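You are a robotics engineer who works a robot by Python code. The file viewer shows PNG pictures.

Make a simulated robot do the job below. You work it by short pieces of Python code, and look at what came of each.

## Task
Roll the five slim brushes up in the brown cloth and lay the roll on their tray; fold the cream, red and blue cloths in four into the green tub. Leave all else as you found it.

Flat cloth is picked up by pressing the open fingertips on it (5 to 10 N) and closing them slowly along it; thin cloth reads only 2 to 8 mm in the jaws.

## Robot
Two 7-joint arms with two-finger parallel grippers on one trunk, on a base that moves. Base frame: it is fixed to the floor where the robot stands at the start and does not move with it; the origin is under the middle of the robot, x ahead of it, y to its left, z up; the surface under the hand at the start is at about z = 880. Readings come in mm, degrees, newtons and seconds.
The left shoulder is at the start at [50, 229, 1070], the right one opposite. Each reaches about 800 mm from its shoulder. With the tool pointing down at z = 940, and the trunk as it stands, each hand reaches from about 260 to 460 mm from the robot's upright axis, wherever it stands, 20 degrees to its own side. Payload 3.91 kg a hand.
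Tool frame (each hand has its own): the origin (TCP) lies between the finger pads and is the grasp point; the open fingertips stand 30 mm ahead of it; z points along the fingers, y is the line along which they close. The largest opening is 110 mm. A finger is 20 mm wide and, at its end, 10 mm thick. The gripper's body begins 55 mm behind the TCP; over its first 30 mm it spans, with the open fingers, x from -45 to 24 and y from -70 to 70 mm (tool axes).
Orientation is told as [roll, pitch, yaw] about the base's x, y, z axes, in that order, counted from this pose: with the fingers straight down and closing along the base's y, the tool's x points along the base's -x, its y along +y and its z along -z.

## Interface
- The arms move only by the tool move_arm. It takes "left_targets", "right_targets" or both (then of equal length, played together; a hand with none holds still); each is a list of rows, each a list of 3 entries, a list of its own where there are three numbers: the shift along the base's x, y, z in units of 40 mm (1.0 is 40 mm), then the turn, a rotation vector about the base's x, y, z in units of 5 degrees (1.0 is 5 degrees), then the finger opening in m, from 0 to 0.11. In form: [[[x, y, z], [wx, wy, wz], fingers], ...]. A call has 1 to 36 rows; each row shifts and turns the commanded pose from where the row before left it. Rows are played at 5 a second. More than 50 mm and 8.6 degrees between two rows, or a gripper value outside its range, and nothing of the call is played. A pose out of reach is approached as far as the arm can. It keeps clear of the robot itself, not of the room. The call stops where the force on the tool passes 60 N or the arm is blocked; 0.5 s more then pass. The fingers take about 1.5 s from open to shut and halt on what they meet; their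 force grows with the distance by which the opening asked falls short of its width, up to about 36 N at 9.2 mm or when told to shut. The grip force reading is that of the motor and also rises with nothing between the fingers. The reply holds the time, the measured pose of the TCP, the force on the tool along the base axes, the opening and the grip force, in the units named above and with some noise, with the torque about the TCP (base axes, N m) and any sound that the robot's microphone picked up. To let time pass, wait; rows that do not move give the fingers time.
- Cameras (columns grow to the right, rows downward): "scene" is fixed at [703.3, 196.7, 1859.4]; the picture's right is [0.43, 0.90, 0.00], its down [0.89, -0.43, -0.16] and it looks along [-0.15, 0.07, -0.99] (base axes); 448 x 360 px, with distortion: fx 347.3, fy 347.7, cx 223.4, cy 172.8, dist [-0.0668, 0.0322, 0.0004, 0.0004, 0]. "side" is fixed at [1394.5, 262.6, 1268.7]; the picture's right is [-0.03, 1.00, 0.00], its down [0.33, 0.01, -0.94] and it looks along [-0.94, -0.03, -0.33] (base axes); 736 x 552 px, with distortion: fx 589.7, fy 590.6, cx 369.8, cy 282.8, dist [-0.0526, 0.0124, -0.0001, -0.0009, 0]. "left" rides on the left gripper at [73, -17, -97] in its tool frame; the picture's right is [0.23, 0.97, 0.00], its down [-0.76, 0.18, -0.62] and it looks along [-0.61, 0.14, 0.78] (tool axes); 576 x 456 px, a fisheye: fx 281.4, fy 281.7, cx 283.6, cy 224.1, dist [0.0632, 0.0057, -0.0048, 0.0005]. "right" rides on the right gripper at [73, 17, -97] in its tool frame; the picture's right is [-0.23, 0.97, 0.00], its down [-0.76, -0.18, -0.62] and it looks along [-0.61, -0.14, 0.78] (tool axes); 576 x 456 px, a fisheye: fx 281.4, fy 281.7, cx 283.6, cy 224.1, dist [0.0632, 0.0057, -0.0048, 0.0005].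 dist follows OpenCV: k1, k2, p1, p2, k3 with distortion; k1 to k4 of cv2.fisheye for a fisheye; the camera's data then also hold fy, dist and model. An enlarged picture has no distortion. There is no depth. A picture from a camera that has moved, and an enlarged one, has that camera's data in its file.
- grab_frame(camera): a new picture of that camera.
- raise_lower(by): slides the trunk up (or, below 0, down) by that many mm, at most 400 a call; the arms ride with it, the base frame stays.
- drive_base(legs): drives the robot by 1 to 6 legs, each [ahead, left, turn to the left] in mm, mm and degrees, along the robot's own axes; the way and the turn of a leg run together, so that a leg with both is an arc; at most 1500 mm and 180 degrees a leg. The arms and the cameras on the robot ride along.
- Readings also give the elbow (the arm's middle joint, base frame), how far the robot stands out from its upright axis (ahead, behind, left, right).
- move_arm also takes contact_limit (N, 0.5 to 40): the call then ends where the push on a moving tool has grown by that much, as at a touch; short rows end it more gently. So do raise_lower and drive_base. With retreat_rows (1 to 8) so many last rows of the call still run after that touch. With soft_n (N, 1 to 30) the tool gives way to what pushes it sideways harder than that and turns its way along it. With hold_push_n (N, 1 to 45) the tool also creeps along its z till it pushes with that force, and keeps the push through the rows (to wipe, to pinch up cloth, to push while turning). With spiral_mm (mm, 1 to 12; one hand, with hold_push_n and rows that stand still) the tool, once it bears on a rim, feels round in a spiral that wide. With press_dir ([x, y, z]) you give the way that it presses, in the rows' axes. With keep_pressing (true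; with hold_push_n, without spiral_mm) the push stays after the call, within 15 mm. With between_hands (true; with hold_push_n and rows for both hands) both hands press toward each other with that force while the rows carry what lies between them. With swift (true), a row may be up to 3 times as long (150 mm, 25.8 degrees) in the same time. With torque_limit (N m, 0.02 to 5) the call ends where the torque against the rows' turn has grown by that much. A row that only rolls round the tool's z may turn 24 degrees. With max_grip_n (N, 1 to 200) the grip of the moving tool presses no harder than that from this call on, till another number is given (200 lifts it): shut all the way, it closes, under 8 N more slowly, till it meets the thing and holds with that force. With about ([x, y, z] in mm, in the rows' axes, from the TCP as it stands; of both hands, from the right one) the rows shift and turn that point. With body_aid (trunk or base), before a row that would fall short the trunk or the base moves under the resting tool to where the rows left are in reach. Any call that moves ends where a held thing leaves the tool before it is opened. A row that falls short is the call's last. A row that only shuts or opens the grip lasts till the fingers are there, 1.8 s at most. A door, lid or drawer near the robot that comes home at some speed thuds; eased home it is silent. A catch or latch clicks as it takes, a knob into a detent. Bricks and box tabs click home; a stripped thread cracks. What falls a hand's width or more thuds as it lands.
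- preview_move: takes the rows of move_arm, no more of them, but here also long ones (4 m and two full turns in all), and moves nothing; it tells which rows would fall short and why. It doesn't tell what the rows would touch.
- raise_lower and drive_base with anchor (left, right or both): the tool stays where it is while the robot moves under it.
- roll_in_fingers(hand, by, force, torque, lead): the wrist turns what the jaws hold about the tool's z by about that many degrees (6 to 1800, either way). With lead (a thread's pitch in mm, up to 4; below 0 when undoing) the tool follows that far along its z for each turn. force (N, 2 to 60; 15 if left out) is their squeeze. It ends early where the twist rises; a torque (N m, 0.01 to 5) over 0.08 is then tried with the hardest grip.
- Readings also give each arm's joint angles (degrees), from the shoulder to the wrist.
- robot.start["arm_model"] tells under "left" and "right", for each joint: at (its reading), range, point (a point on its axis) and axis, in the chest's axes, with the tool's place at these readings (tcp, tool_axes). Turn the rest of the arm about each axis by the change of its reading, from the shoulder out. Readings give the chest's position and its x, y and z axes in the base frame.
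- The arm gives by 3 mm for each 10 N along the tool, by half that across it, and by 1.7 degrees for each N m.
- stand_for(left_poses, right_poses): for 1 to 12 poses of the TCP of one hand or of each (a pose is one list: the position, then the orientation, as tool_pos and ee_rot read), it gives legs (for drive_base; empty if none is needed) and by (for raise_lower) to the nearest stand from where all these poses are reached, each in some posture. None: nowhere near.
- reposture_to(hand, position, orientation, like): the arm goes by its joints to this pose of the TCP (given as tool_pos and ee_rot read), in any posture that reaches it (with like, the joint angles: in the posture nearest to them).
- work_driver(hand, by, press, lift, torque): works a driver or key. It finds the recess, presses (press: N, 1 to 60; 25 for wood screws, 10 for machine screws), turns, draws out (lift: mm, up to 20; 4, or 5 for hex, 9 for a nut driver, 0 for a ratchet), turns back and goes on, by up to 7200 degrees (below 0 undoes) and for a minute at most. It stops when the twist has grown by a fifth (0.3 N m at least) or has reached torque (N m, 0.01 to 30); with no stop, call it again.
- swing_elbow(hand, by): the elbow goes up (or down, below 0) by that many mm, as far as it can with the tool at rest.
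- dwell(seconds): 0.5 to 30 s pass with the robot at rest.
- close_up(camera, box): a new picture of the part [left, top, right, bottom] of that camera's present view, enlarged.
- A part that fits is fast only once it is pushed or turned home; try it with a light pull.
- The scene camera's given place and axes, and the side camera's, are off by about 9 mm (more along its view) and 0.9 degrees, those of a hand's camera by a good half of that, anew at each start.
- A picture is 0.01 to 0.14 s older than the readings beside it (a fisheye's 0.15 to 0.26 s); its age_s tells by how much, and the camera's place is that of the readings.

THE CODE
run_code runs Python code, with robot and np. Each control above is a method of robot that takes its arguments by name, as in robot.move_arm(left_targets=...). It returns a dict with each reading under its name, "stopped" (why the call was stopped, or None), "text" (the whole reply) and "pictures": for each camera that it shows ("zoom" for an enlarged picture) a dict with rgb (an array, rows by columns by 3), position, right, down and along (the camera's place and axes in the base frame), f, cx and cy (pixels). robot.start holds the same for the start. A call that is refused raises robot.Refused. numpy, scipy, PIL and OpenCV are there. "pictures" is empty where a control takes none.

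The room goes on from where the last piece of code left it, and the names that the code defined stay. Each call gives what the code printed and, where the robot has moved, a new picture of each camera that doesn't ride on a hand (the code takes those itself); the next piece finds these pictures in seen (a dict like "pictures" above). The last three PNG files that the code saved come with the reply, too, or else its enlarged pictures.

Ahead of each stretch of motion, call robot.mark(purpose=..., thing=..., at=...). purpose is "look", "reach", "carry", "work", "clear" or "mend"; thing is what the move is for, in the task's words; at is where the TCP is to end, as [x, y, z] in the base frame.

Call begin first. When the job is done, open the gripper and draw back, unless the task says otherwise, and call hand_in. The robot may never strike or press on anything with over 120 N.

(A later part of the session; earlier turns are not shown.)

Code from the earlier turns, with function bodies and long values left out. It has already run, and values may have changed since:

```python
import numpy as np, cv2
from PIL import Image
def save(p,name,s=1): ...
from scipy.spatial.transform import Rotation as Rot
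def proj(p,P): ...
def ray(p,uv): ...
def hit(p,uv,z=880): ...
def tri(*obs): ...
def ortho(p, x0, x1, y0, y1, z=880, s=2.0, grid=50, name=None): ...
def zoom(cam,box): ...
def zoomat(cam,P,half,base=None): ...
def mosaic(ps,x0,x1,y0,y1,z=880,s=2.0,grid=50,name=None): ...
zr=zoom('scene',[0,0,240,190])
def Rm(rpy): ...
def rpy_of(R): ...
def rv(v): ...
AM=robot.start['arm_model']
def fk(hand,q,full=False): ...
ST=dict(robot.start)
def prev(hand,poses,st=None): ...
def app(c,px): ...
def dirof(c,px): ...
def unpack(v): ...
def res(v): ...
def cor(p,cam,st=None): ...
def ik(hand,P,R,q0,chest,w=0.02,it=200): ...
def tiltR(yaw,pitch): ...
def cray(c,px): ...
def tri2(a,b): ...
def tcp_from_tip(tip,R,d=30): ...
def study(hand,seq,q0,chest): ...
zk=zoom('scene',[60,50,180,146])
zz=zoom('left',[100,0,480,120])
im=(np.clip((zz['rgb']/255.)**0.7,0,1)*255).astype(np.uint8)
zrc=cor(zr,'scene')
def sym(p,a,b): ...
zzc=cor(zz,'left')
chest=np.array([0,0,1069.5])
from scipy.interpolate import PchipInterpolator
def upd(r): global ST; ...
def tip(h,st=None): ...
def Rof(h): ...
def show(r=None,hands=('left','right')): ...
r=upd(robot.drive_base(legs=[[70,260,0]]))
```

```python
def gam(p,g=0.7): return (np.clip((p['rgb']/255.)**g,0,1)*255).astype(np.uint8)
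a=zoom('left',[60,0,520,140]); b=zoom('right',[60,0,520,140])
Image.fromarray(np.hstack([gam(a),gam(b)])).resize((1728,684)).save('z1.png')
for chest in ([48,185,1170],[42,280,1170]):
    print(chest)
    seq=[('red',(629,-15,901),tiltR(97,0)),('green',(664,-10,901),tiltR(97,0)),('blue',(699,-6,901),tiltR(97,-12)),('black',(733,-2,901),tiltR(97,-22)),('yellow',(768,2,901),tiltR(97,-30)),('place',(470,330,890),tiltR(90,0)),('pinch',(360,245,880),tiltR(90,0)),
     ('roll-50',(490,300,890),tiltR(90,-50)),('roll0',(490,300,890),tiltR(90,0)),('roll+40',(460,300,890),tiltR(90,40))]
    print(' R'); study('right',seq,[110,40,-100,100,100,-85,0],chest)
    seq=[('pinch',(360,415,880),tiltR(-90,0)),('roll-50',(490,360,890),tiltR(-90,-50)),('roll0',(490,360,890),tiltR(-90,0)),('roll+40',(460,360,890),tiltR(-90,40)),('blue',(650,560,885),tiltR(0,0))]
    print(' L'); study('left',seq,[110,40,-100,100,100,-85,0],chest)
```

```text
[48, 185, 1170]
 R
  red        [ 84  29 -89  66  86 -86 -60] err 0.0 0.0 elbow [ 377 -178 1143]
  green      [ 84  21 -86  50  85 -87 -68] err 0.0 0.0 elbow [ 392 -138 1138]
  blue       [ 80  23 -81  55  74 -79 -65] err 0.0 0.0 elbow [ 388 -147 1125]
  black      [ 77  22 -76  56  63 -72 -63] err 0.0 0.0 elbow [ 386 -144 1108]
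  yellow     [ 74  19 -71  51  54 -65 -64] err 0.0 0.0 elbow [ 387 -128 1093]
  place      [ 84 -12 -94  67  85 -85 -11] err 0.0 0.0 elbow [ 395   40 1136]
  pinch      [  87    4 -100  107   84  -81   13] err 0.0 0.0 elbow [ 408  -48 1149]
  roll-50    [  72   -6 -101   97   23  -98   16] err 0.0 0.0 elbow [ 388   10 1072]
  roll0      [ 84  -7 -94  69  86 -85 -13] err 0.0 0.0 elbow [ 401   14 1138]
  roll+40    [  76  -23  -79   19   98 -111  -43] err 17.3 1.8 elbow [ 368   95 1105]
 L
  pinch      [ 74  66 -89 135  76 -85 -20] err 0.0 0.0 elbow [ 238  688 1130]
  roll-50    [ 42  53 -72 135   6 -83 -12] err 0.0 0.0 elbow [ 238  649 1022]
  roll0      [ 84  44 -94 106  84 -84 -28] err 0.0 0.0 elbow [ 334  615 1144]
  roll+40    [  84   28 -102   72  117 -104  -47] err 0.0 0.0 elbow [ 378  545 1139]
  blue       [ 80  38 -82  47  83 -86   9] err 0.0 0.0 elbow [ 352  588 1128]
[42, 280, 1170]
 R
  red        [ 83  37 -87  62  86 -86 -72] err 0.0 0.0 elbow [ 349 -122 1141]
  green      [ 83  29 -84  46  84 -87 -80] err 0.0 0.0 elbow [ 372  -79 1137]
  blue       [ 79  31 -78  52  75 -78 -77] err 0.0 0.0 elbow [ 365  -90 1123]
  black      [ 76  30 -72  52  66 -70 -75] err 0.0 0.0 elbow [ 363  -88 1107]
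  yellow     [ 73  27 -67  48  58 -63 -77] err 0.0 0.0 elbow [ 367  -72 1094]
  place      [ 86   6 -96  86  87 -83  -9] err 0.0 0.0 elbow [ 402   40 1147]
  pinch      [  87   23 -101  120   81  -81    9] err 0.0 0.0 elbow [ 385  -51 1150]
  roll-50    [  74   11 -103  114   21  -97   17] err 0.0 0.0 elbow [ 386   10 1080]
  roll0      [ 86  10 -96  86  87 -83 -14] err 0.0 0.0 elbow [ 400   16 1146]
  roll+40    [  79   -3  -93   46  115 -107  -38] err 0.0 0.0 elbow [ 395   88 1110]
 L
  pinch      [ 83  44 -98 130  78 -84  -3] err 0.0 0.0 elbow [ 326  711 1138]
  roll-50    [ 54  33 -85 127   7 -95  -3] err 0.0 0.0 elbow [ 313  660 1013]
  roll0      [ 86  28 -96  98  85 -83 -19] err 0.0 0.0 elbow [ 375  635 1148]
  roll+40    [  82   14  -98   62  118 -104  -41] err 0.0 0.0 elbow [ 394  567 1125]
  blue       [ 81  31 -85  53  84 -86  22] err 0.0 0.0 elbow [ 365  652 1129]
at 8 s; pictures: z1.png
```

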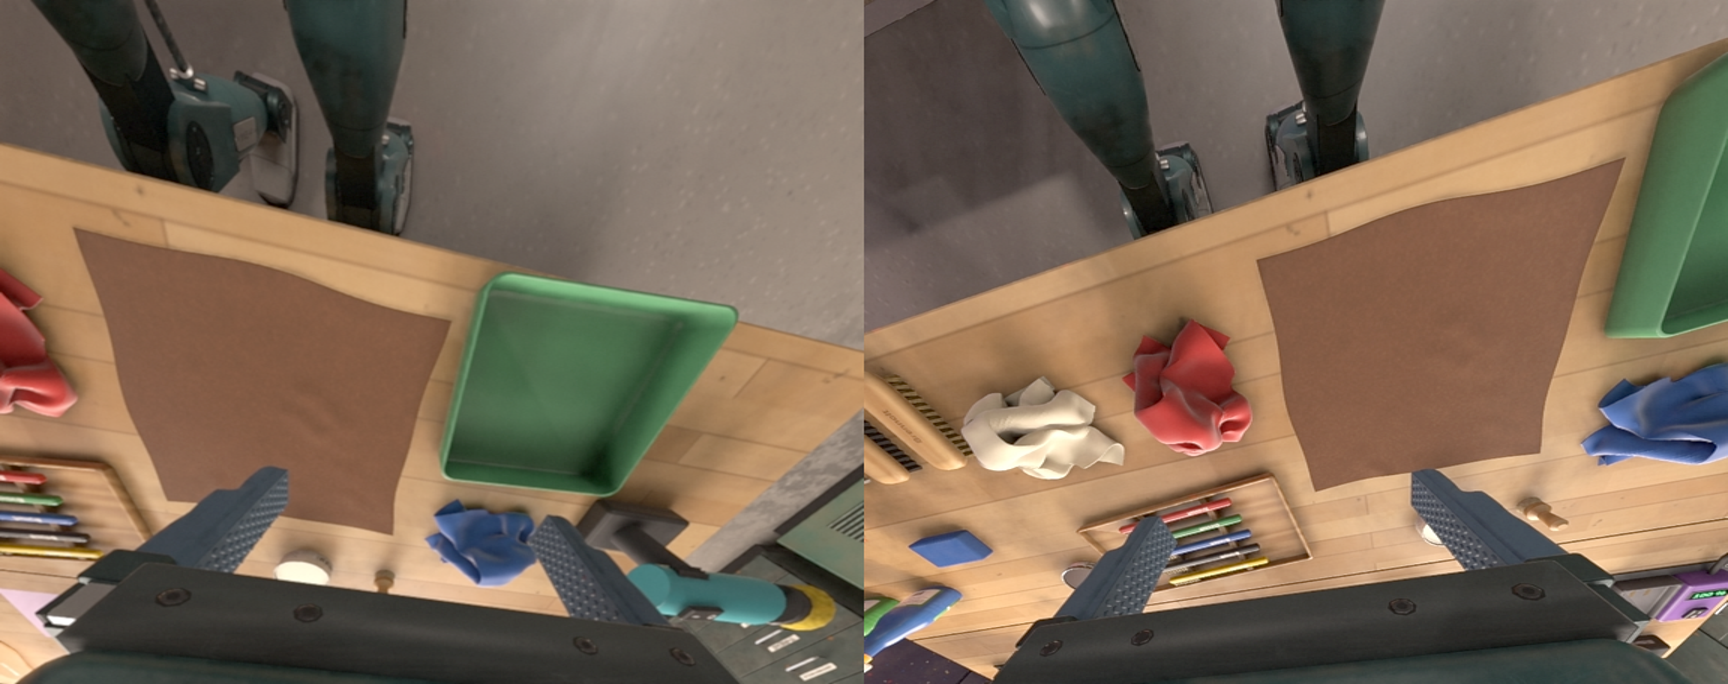

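```python
robot.mark(purpose='reach',thing='the five slim brushes',at=[484,265,1213])
r=upd(robot.drive_base(legs=[[-10,95,0]])); show(r); print(ST['chest position'],ST['robot x, y, heading'])
chest=np.array(ST['chest position'])
R=tiltR(97,0); P=tcp_from_tip([620,-15,985],R)
q,ep,er,el=ik('right',P,R,[84,37,-87,62,86,-86,-72],chest); print(q,ep,el)
qs=np.array(ST['right_joint angles'])
print([tuple(np.round(fk('right',qs*(1-a)+q*a)[0]+chest).astype(int).tolist()) for a in np.linspace(0,1,9)])
```

```text
t 9.7 stopped: None {}
  left tip [ 431.4  561.4 1134.8] rot [-0.1, -0.4, 0.4] F [-0.4, 0.3, 0.5] gap 110.0 grip 0.1 q [-22 132  37 108 129 -86  38]
  right tip [ 483.8  261.9 1182.9] rot [-0.4, 0.3, 0.3] F [0.1, 0.1, -0.2] gap 110.0 grip 0.1 q [ 128   11 -101   75  -54   98 -118]
[37.9, 278.1, 1169.8] [38.8, 277.2, -0.0]
[ 95.1  38.5 -92.6  64.6  93.4 -92.3 -71. ] 0.0006814581472929021 [ 341.9 -128.4 1191.7]
[(484, 262, 1213), (491, 336, 1231), (531, 373, 1292), (612, 350, 1348), (707, 271, 1355), (774, 166, 1294), (780, 70, 1186), (720, 10, 1078), (620, -15, 1015)]
at 10 s; pictures: scene, side
```

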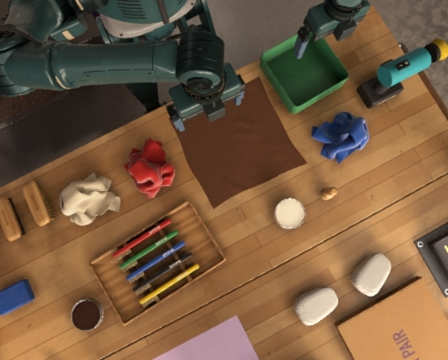

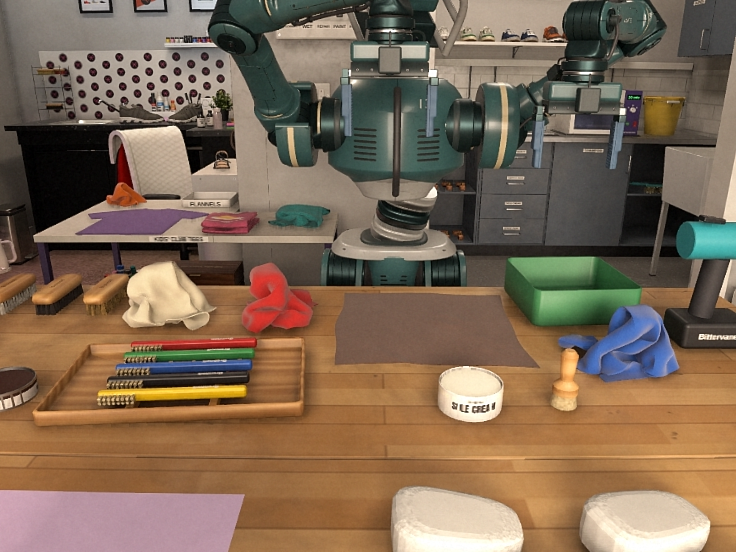

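```python
def hz(h,box=None):
    r=robot.close_up(camera=h,box=list(map(int,box))) if box is not None else robot.grab_frame(camera=h)
    upd({k:v for k,v in r.items() if k!='stopped'})
    return cor(r['pictures']['zoom' if box is not None else h],h)
def pose_args(tp,R): return dict(position=[float(v) for v in tcp_from_tip(tp,R)],orientation=[float(v) for v in rpy_of(R)])
R=tiltR(97,0)
robot.mark(purpose='reach',thing='red slim brush',at=[629,-15,932])
try:
    r=upd(robot.reposture_to(hand='right',like=[95,38,-92,64,93,-92,-71],**pose_args([627,-15,985],R))); print(r['text'])
except robot.Refused as e: print('refused',e)
p=hz('right'); save(p,'r.png',1.5)
mosaic([hz('right',[120,60,460,320])],560,830,-160,140,z=909,s=4,grid=20,name='o.png');
```

```text
time_s: 14.5
left_tool_pos: [431.2, 562.3, 1164.9]
left_ee_rot: [-0.1, -0.4, 0.4]
left_contact_force: [-0.5, 0.0, 0.2]
left_moment: [0.0, -0.06, 0.0]
left_finger_gap: 110.0
left_grasp_force: 0.1
left_joint angles: [-21.7, 131.6, 36.9, 107.5, 128.6, -85.7, 37.6]
left_elbow: [181.0, 732.1, 1363.0]
right_tool_pos: [626.8, -14.9, 1014.8]
right_ee_rot: [-0.1, -0.2, 97.1]
right_contact_force: [0.5, 0.2, 0.0]
right_moment: [-0.02, 0.08, 0.0]
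right_finger_gap: 110.0
right_grasp_force: 0.1
right_joint angles: [94.7, 37.4, -91.8, 61.9, 92.9, -92.6, -72.4]
right_elbow: [346.0, -122.1, 1190.0]
trunk travel left (down, up): [-390.0, 113.0]
robot x, y, heading: [38.7, 277.5, -0.0]
stands out: [660.0, 300.0, 530.0, 460.0]
chest position: [37.6, 278.9, 1169.3]
chest axes: [[1.0, 0.0011, 0.0], [-0.0011, 1.0, 0.0001], [0.0, -0.0001, 1.0]]
stops so far: 1
at 15 s; pictures: scene, side, r.png, o.png
```

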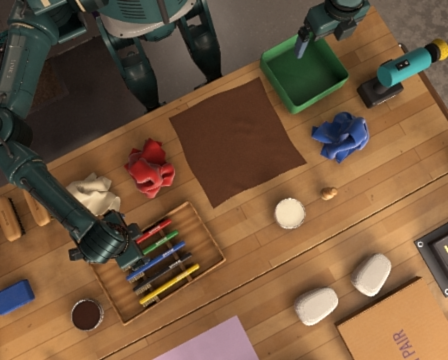

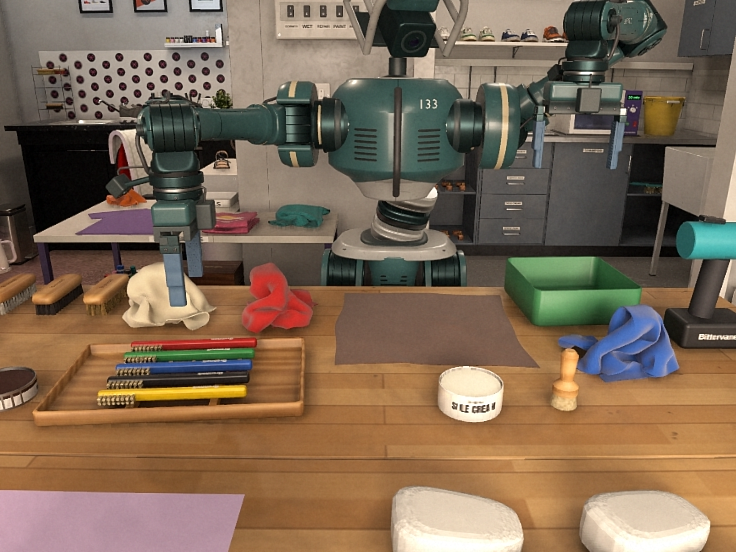

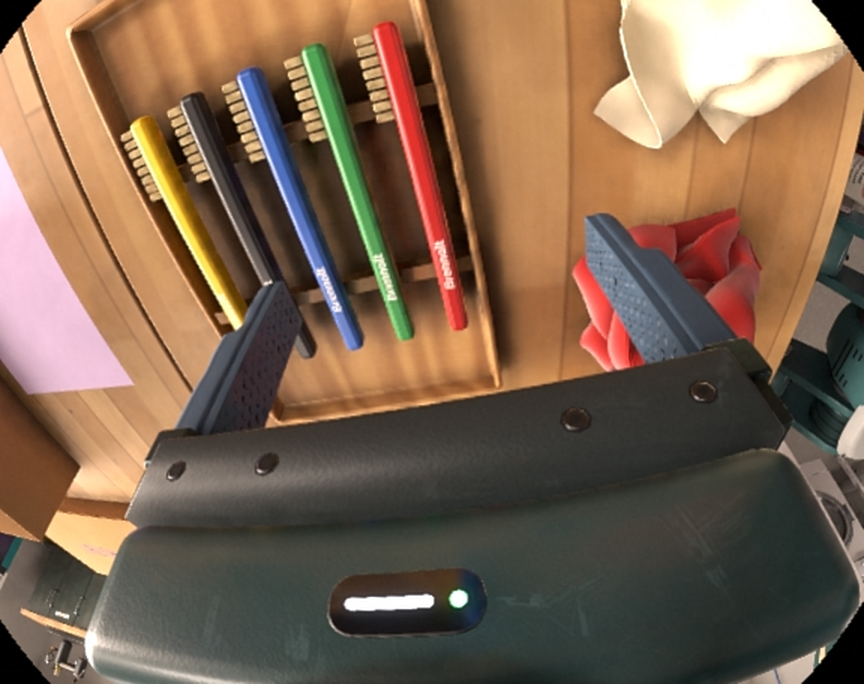

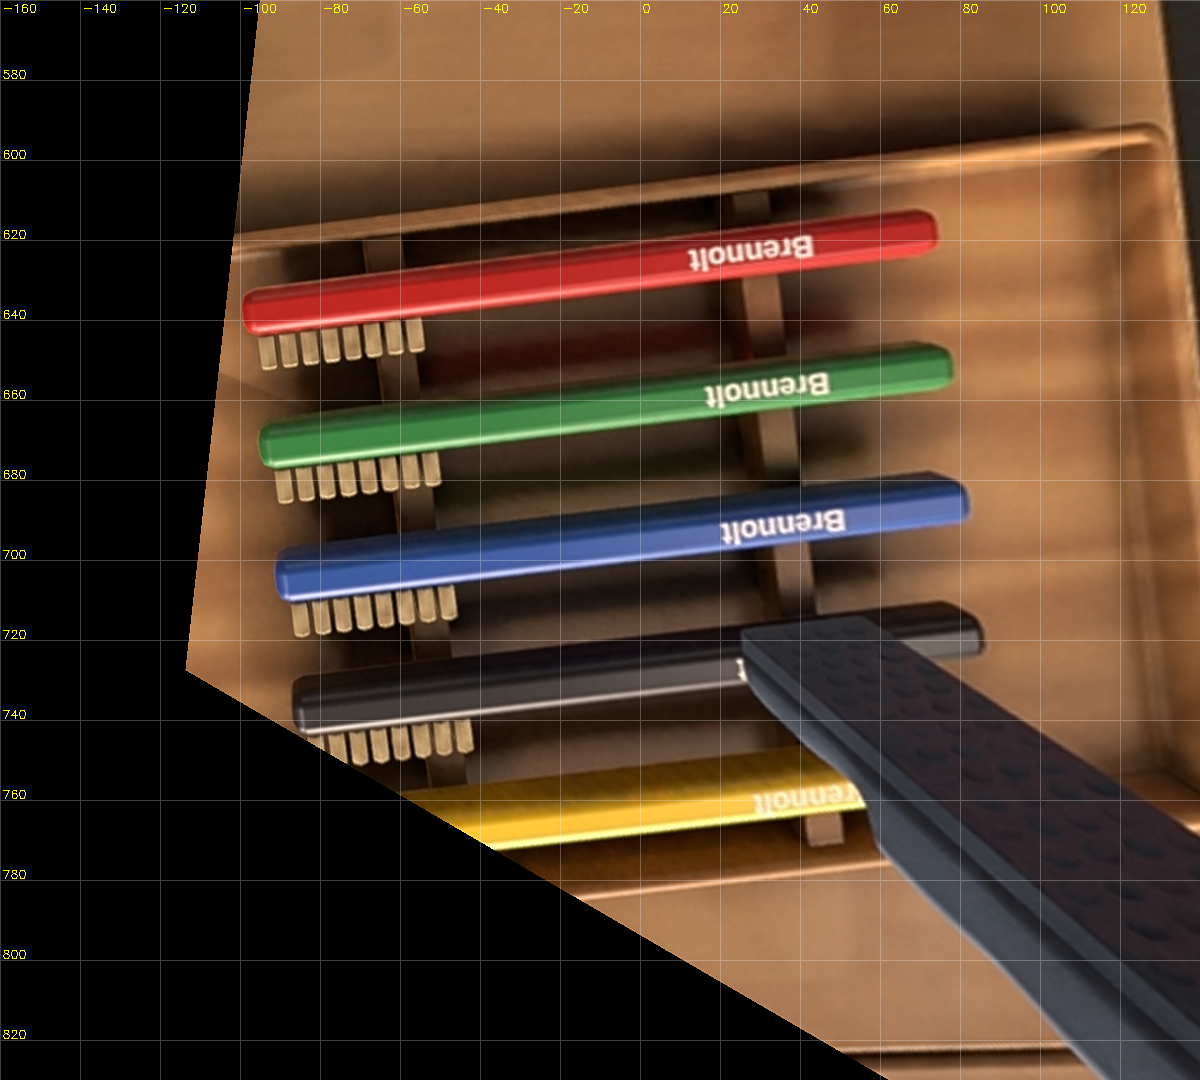

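```python
CMD={}
def resync(h=None):
    for k in ([h] if h else ['left','right']):
        CMD[k]=[np.array(ST[k+'_tool_pos'],float),Rof(k),CMD[k][2] if k in CMD else ST[k+'_finger_gap']]
resync()
def ctip(h): return CMD[h][0]+30*CMD[h][1][:,2]
def build(h,wps,smooth=True):
    # wps: (tip or None, R or None, gap mm or None, rows)
    P=[ctip(h)]; Rs=[CMD[h][1]]; G=[CMD[h][2]]; T=[0]
    for tp,R,g,n in wps:
        P.append(P[-1] if tp is None else np.array(tp,float)); Rs.append(Rs[-1] if R is None else R); G.append(G[-1] if g is None else g); T.append(T[-1]+n)
    P=np.array(P); T=np.array(T,float); ts=np.arange(1,T[-1]+1)
    V=[np.zeros(3)]
    for R in Rs[1:]:
        v=Rot.from_matrix(R@Rs[0].T).as_rotvec(); a=np.linalg.norm(v)
        if a>1e-6:
            alt=v*(a-2*np.pi)/a
            if np.linalg.norm(alt-V[-1])<np.linalg.norm(v-V[-1]): v=alt
        V.append(v)
    Y=np.hstack([P,np.array(V)])
    if smooth:
        from scipy.interpolate import CubicHermiteSpline
        d=PchipInterpolator(T,Y).derivative()(T) if len(T)>2 else np.tile((Y[1]-Y[0])/T[1],(2,1))
        d[0]=(Y[1]-Y[0])/(T[1]-T[0])*0.45; d[-1]=(Y[-1]-Y[-2])/(T[-1]-T[-2])*0.35
        Ys=CubicHermiteSpline(T,Y,d)(ts)
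    else: Ys=np.stack([np.interp(ts,T,Y[:,i]) for i in range(6)],1)
    gs=np.interp(ts,T,G)
    rows=[]; p=CMD[h][0]; R=CMD[h][1]; poses=[]
    for y,g in zip(Ys,gs):
        Rn=Rot.from_rotvec(y[3:]).as_matrix()@Rs[0]; pn=y[:3]-30*Rn[:,2]
        rows.append([[float(x) for x in (pn-p)/40],[float(x) for x in np.degrees(Rot.from_matrix(Rn@R.T).as_rotvec())/5],float(np.clip(g,0,110))/1000])
        p,R=pn,Rn; poses.append([pn,Rn,float(g)])
    return rows,poses
LOG=[]
def go(left=None,right=None,check=True,dry=False,smooth=True,quiet=False,**kw):
    B={h:build(h,w,smooth) for h,w in (('left',left),('right',right)) if w}
    n=max(len(b[0]) for b in B.values())
    for h,(rows,poses) in B.items():
        while len(rows)<n: rows.append([[0,0,0],[0,0,0],rows[-1][2]]); poses.append(poses[-1])
    ms=max(np.linalg.norm(r[0])*40 for b in B.values() for r in b[0]); mr=max(np.linalg.norm(r[1])*5 for b in B.values() for r in b[0])
    args={h+'_targets':B[h][0] for h in B}
    if check or dry:
        t=robot.preview_move(**args)['text']
        if dry or 'short' in t:
            print('PREVIEW rows',n,'max step %.0f mm %.1f deg:'%(ms,mr),t)
            if dry: return
            raise RuntimeError('would fall short')
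    r=upd(robot.move_arm(**args,**kw)); LOG.append(r['text'])
    for h in B: CMD[h]=[x for x in B[h][1][-1]]
    extra=[l for l in r['text'].split('\n') if not any(l.startswith(k) for k in ('time_s','left_','right_','trunk tr','robot x','stands out','chest ','stops so'))]
    if r.get('stopped') or 'hold_push_n' in kw or 'soft_n' in kw or 'commanded pose is now' in r['text']:
        for h in B: resync(h)
    if not quiet or r.get('stopped'): show(r,list(B))
    if extra: print('  !',extra)
    return r
R=tiltR(97,0)
robot.mark(purpose='reach',thing='red slim brush',at=[628.3,-16,929])
go(right=[([628.3,-16,918],R,24,7)])
go(right=[([628.3,-16,899],R,24,4)],contact_limit=3)
save(hz('right',[180,100,400,300]),'r.png',1.3)
save(zoomat('side',[628,-15,905],62),'z1.png')
```

```text
t 16.3 stopped: None {}
  right tip [628.6 -15.8 918.4] rot [0.3, 0.1, 97.1] F [0.3, -0.1, -0.1] gap 24.0 grip 0.1 q [ 89  37 -94  61  92 -85 -73]
  ! ["right joints allow a turn about the tool's z of: [240.0, -100.0]"]
t 17.7 stopped: None {}
  right tip [628.7 -15.8 899. ] rot [0.3, 0.1, 97.1] F [0.3, -0.1, -0.3] gap 24.0 grip 0.0 q [ 87  36 -94  60  91 -84 -73]
  ! ["right joints allow a turn about the tool's z of: [240.0, -100.0]"]
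at 18 s; pictures: scene, side, r.png, z1.png
```

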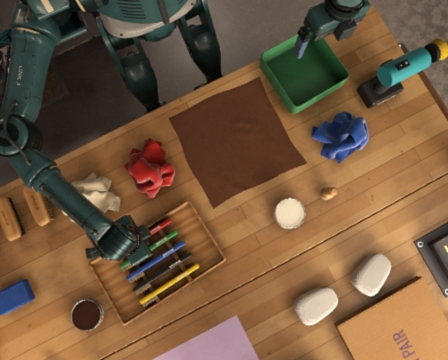

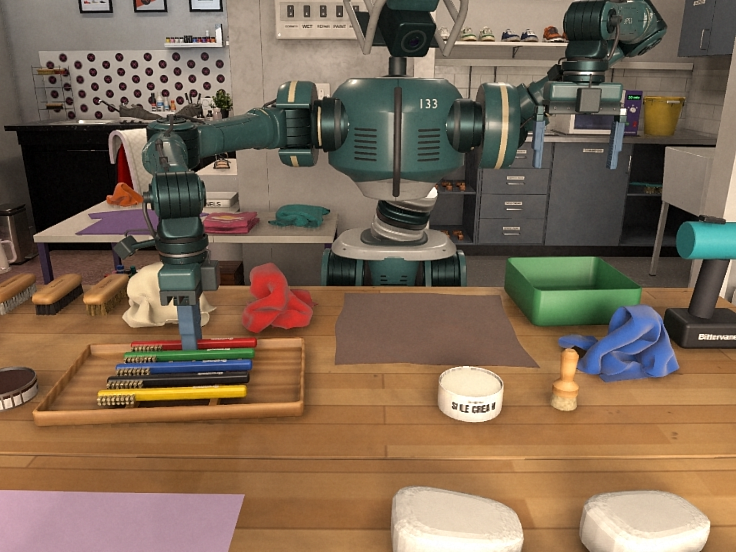

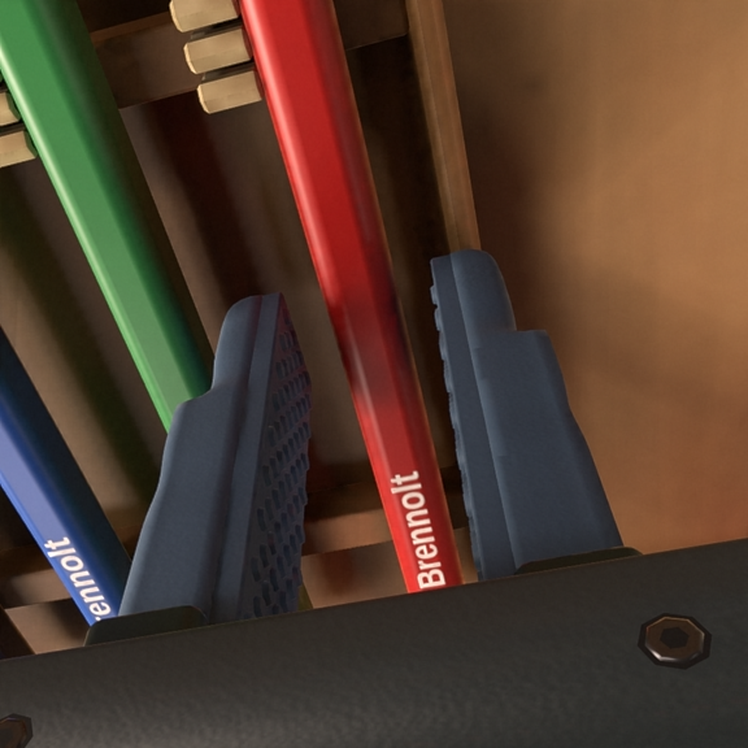

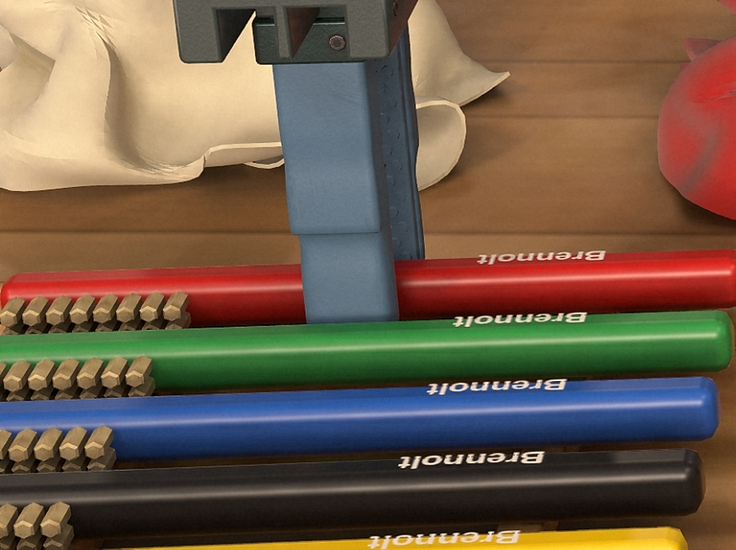

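```python
go(right=[(None,None,4,1),(None,None,4,1)],check=False)
g=ST['right_finger_gap']; assert 7<g<14,g
R1=tiltR(87,0)
robot.mark(purpose='carry',thing='red slim brush',at=[454,327,914])
go(right=[([626,-10,945],None,4,3),([590,90,985],tiltR(94,0),4,4),([470,290,945],tiltR(88,0),4,7),([454,327,894],R1,4,4)])
go(right=[([454,327,882],R1,4,3)],contact_limit=1.5)
save(hz('right',[150,40,430,300]),'r.png',1.3)
save(zoomat('side',[454,327,895],75),'z1.png')
```

```text
t 18.4 stopped: None {}
  right tip [628.7 -15.8 899. ] rot [0.2, 0.1, 97.1] F [0.4, -0.2, 0.0] gap 11.9 grip 28.2 q [ 87  36 -94  60  91 -84 -73]
  ! ["right joints allow a turn about the tool's z of: [240.0, -100.0]"]
t 22.5 stopped: None {}
  right tip [454.  327.1 894. ] rot [0.1, 0.2, 86.9] F [0.3, 0.0, -0.6] gap 11.9 grip 28.3 q [ 87   7 -96  89  87 -83  -4]
  ! ["right joints allow a turn about the tool's z of: [180.0, -160.0]"]
t 23.8 stopped: stopped in row 3 (right hand): the force on the tool changed by as much as was asked; the commanded pose now lies on the row's line, as far along as the tool got {}
  right tip [454.4 327.5 884.5] rot [0.1, 0.1, 86.9] F [0.6, 0.1, 0.3] gap 11.9 grip 28.5 q [ 87   6 -98  88  87 -82  -4]
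  ! ["right joints allow a turn about the tool's z of: [190.0, -160.0]", "stopped in row 3 (right hand): the force on the tool changed by as much as was asked; the commanded pose now lies on the row's line, as far along as the tool got"]
at 24 s; pictures: scene, side, r.png, z1.png
```

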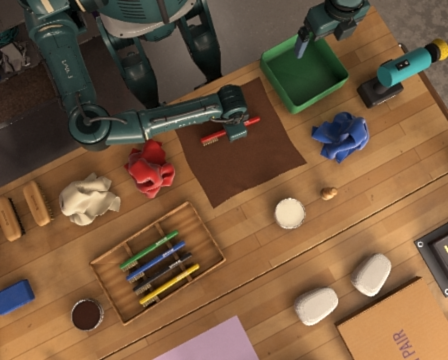

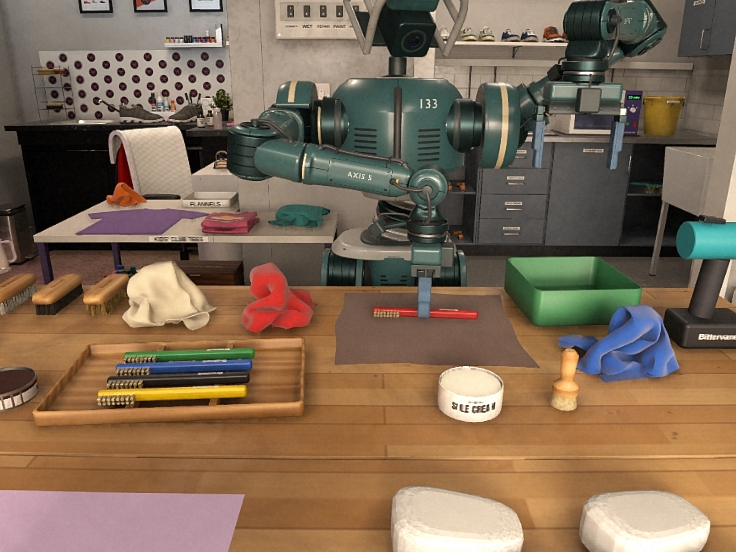

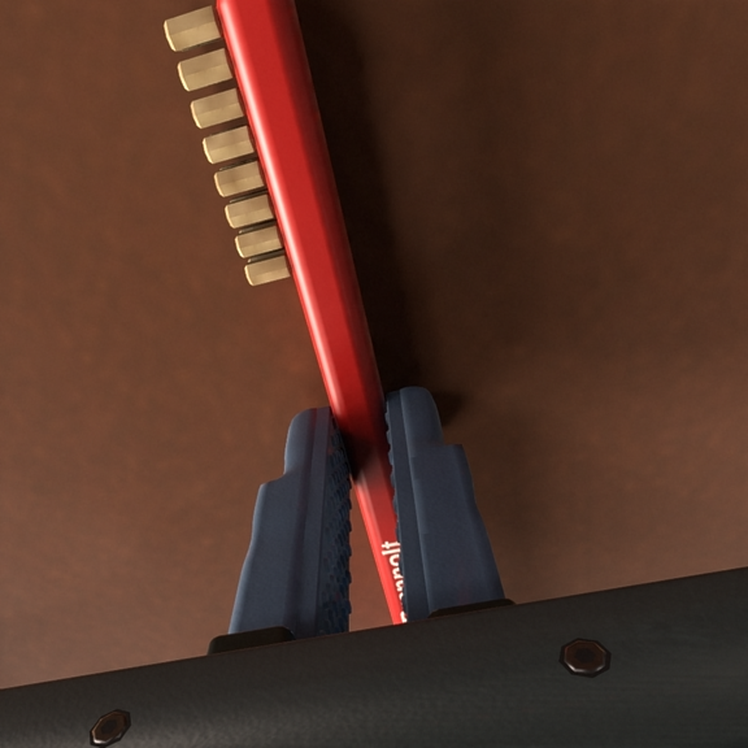

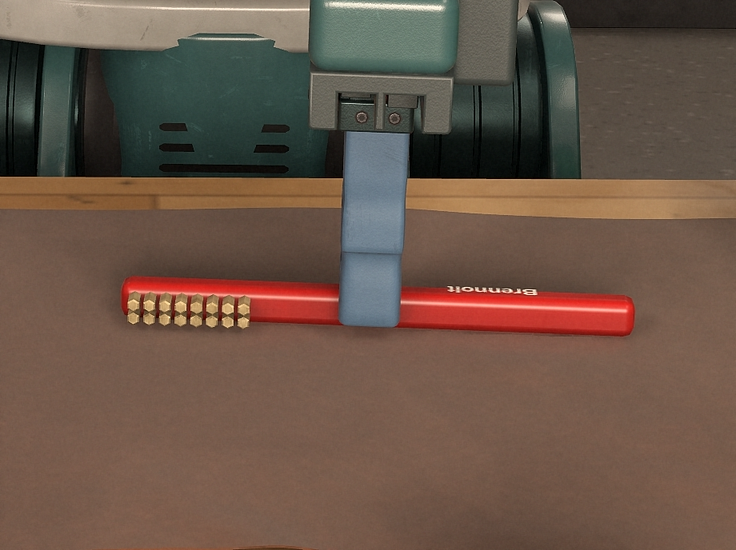

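```python
import io,contextlib
_go=go
def go(*a,**k):
    b=io.StringIO()
    try:
        with contextlib.redirect_stdout(b): r=_go(*a,**k)
    finally:
        for l in b.getvalue().split('\n'):
            if l and 'joints allow' not in l: print(l)
    return r
CMD['right'][2]=12
robot.mark(purpose='reach',thing='green slim brush',at=[662.7,-11.5,929])
Rp=tiltR(97,-5)
go(right=[(None,None,24,2),([456,324,925],None,24,2),([580,120,985],tiltR(94,0),24,8),([660,-10,935],Rp,24,6),([662.7,-11.5,914],Rp,24,2)])
go(right=[([663.2,-11.5,899],Rp,24,3)],contact_limit=3)
save(hz('right',[180,100,400,300]),'r.png',1.0)
mosaic([cor(zoomat('scene',[480,330,880],70),'scene')],330,650,170,500,z=890,s=3,grid=20,name='o.png');
```

```text
t 28.9 stopped: None {}
  right tip [662.8 -13.3 913.7] rot [-4.8, 0.7, 96.8] F [0.2, 0.1, 0.1] gap 24.0 grip 0.1 q [ 87  33 -92  54  88 -81 -75]
t 29.9 stopped: None {}
  right tip [662.6 -12.6 898.9] rot [-4.8, 0.7, 96.8] F [0.5, -0.1, -0.1] gap 24.0 grip 0.1 q [ 86  33 -92  54  88 -80 -76]
at 30 s; pictures: scene, side, r.png, o.png
```

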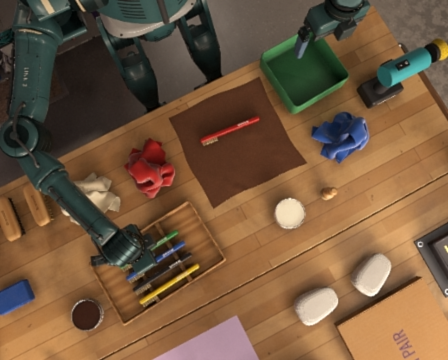

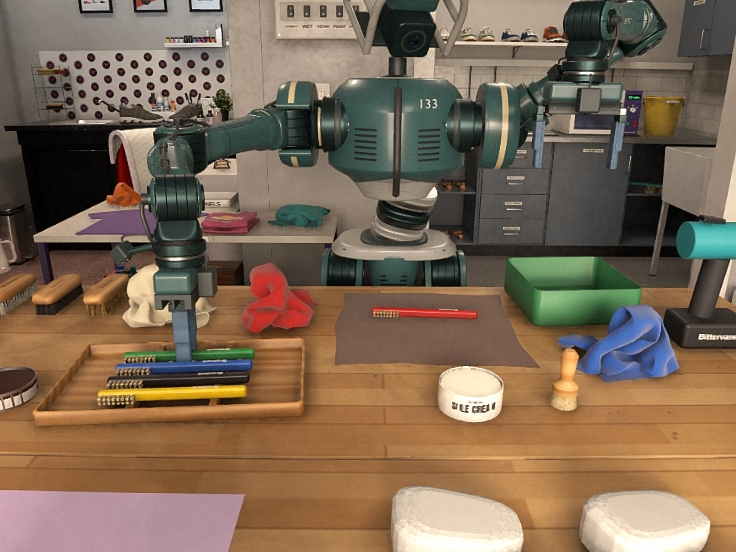

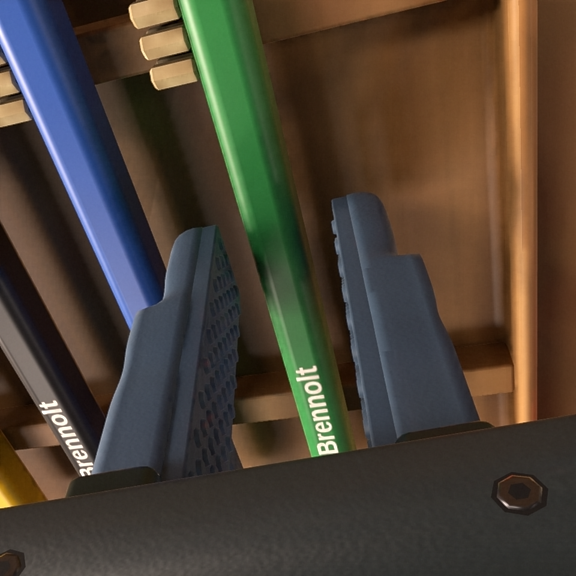

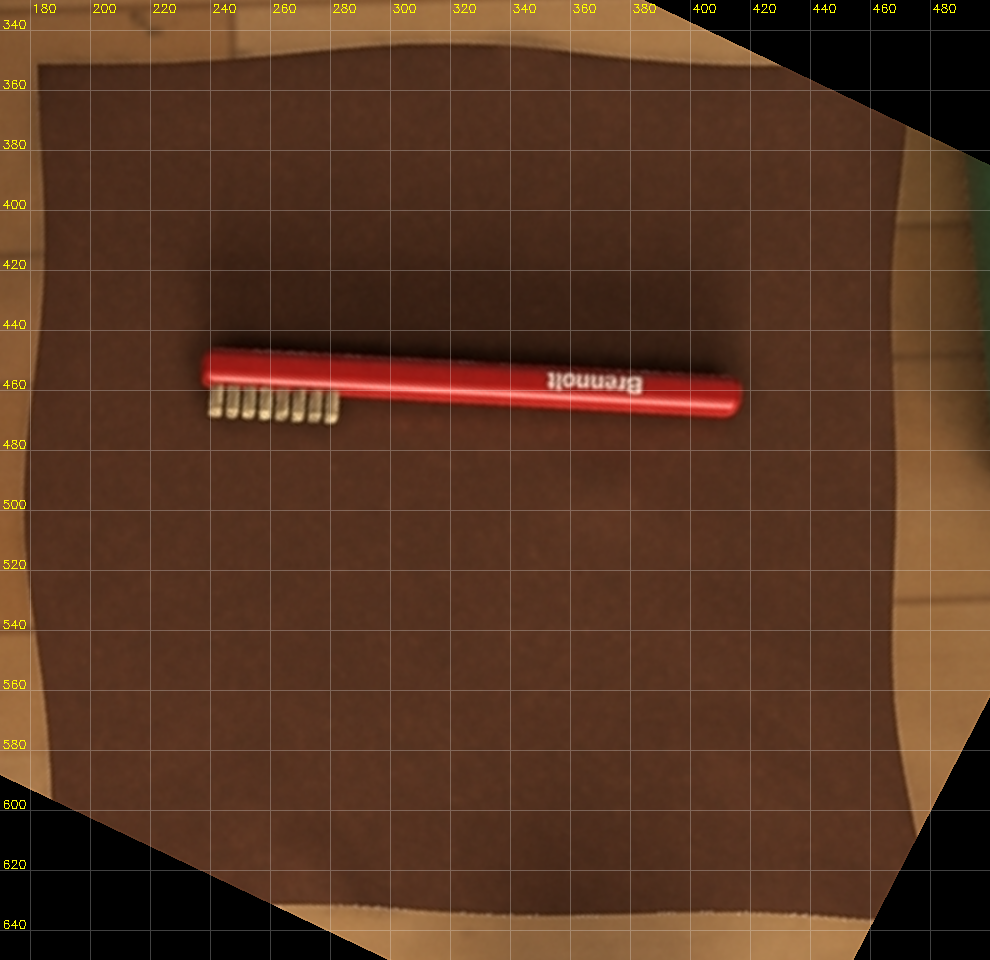

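```python
def fetch_place(name,dst,R1,Rp):
    go(right=[(None,None,4,1),(None,None,4,1)],check=False,quiet=True)
    g=ST['right_finger_gap']; print('gap',g); assert 7<g<20,g
    resync('right'); p=ctip('right'); dst=np.array(dst,float)
    robot.mark(purpose='carry',thing=name+' slim brush',at=list(dst+[0,0,30]))
    Rm_=tiltR(94,-3)
    go(right=[(p+[-6,3,45],None,4,3),([p[0]*0.55+dst[0]*0.45+40,100,985],Rm_,4,5),(dst+[14,-35,55],R1,4,7),(dst+[0,0,10],R1,4,4)],quiet=True)
    resync('right')
    return go(right=[(dst,R1,4,2)],contact_limit=1.5)
fetch_place('green',[473,327.5,894.5],tiltR(90.7,0),Rp)
save(hz('right',[150,40,430,300]),'r.png',1.3)
```

```text
gap 11.9
t 36.1 stopped: None {}
  right tip [473.  327.7 893.8] rot [0.2, 0.1, 90.3] F [0.1, 0.0, -0.1] gap 11.9 grip 29.1 q [ 87   6 -96  84  88 -84 -11]
at 36 s; pictures: scene, side, r.png
```

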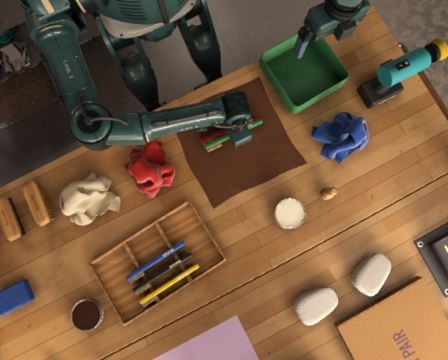

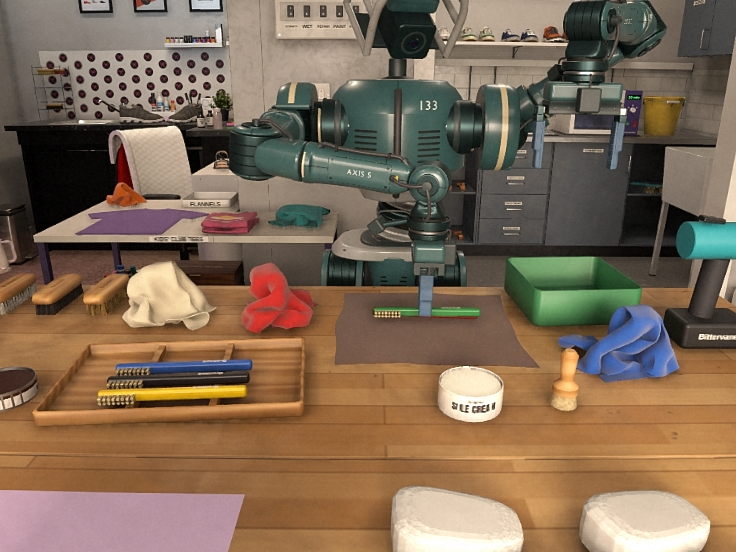

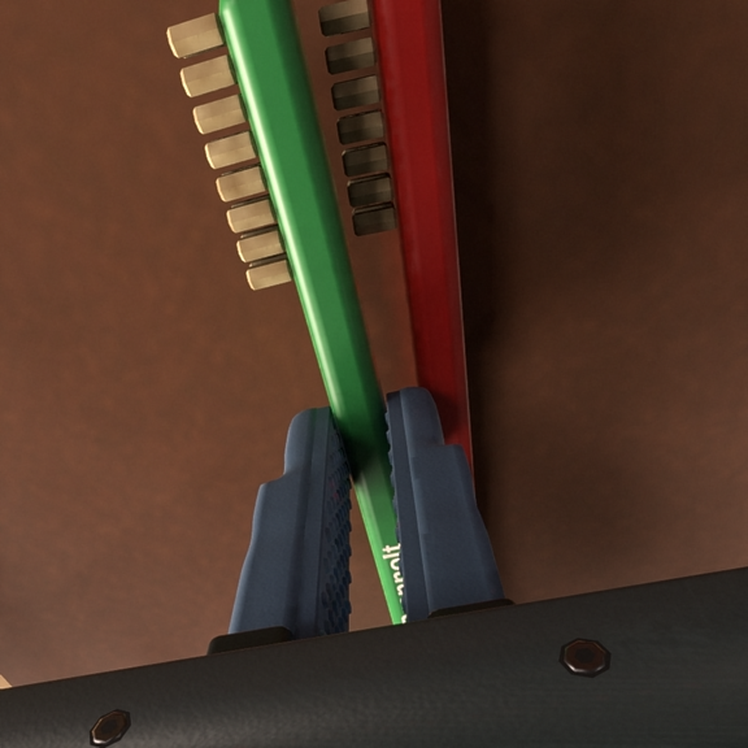

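```python
def reach_brush(name,tp,th):
    resync('right'); CMD['right'][2]=12; p=ctip('right'); tp=np.array(tp,float); Rp=tiltR(97,-th); d=Rp[:,2]
    robot.mark(purpose='reach',thing=name+' slim brush',at=list(tp-30*d))
    go(right=[(None,None,24,2),(p+[2,-3,35],None,24,2),([590,120,985],tiltR(94,-th*0.5),24,8),(tp-40*d,Rp,24,7),(tp-17*d,Rp,24,2)],quiet=True)
    resync('right')
    go(right=[(tp,Rp,24,3)],contact_limit=3)
    return Rp
Rp=reach_brush('blue',[698.1,-7.5,897],15)
save(hz('right',[180,100,400,300]),'r.png',1.0)
mosaic([cor(zoomat('scene',[480,330,880],50),'scene')],400,560,210,450,z=890,s=4,grid=20,name='o.png');
```

```text
t 42.3 stopped: None {}
  right tip [698.7  -7.4 896.2] rot [-14.8, 1.8, 96.8] F [0.2, 0.1, -0.5] gap 24.0 grip 0.0 q [ 85  33 -93  55  84 -69 -74]
at 42 s; pictures: scene, side, r.png, o.png
```

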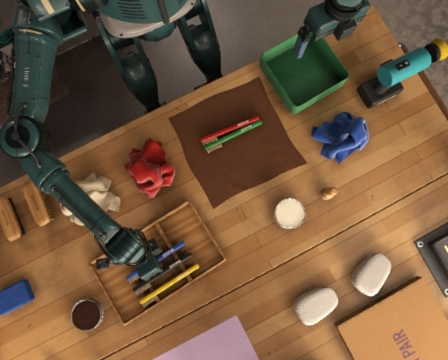

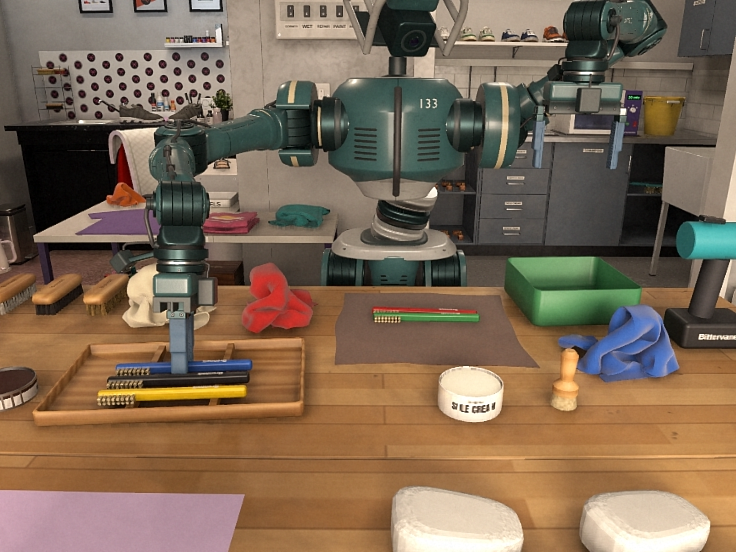

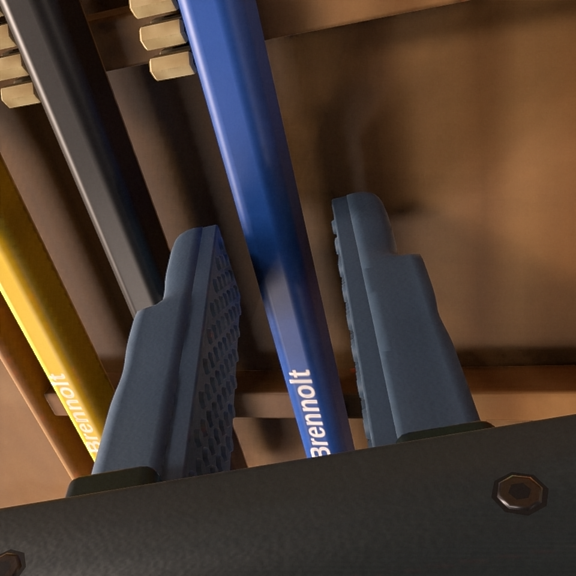

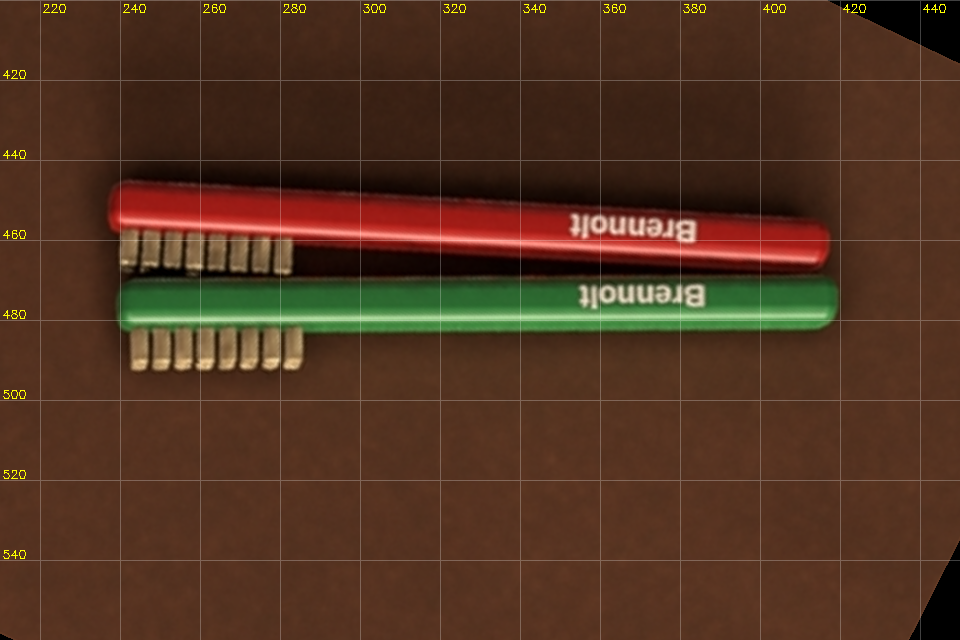

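```python
fetch_place('blue',[491.7,326.5,894.5],tiltR(94.3,0),Rp)
save(hz('right',[150,40,430,300]),'r0.png',1.0)
Rp=reach_brush('black',[733.5,-3.3,896],24)
save(hz('right',[180,100,400,300]),'r.png',1.0)
mosaic([cor(zoomat('scene',[480,330,880],50),'scene')],400,560,210,450,z=890,s=4,grid=20,name='o.png');
```

```text
gap 12.1
t 48.2 stopped: None {}
  right tip [491.7 326.4 894.7] rot [0.1, 0.4, 94.0] F [0.3, 0.0, -0.3] gap 12.1 grip 29.1 q [ 87   5 -96  80  88 -84 -18]
t 54.5 stopped: None {}
  right tip [733.4  -3.2 895.7] rot [-23.9, 2.9, 96.5] F [0.2, -0.2, -0.1] gap 24.0 grip 0.2 q [ 83  32 -92  53  78 -60 -72]
at 55 s; pictures: scene, side, r0.png, r.png, o.png
```

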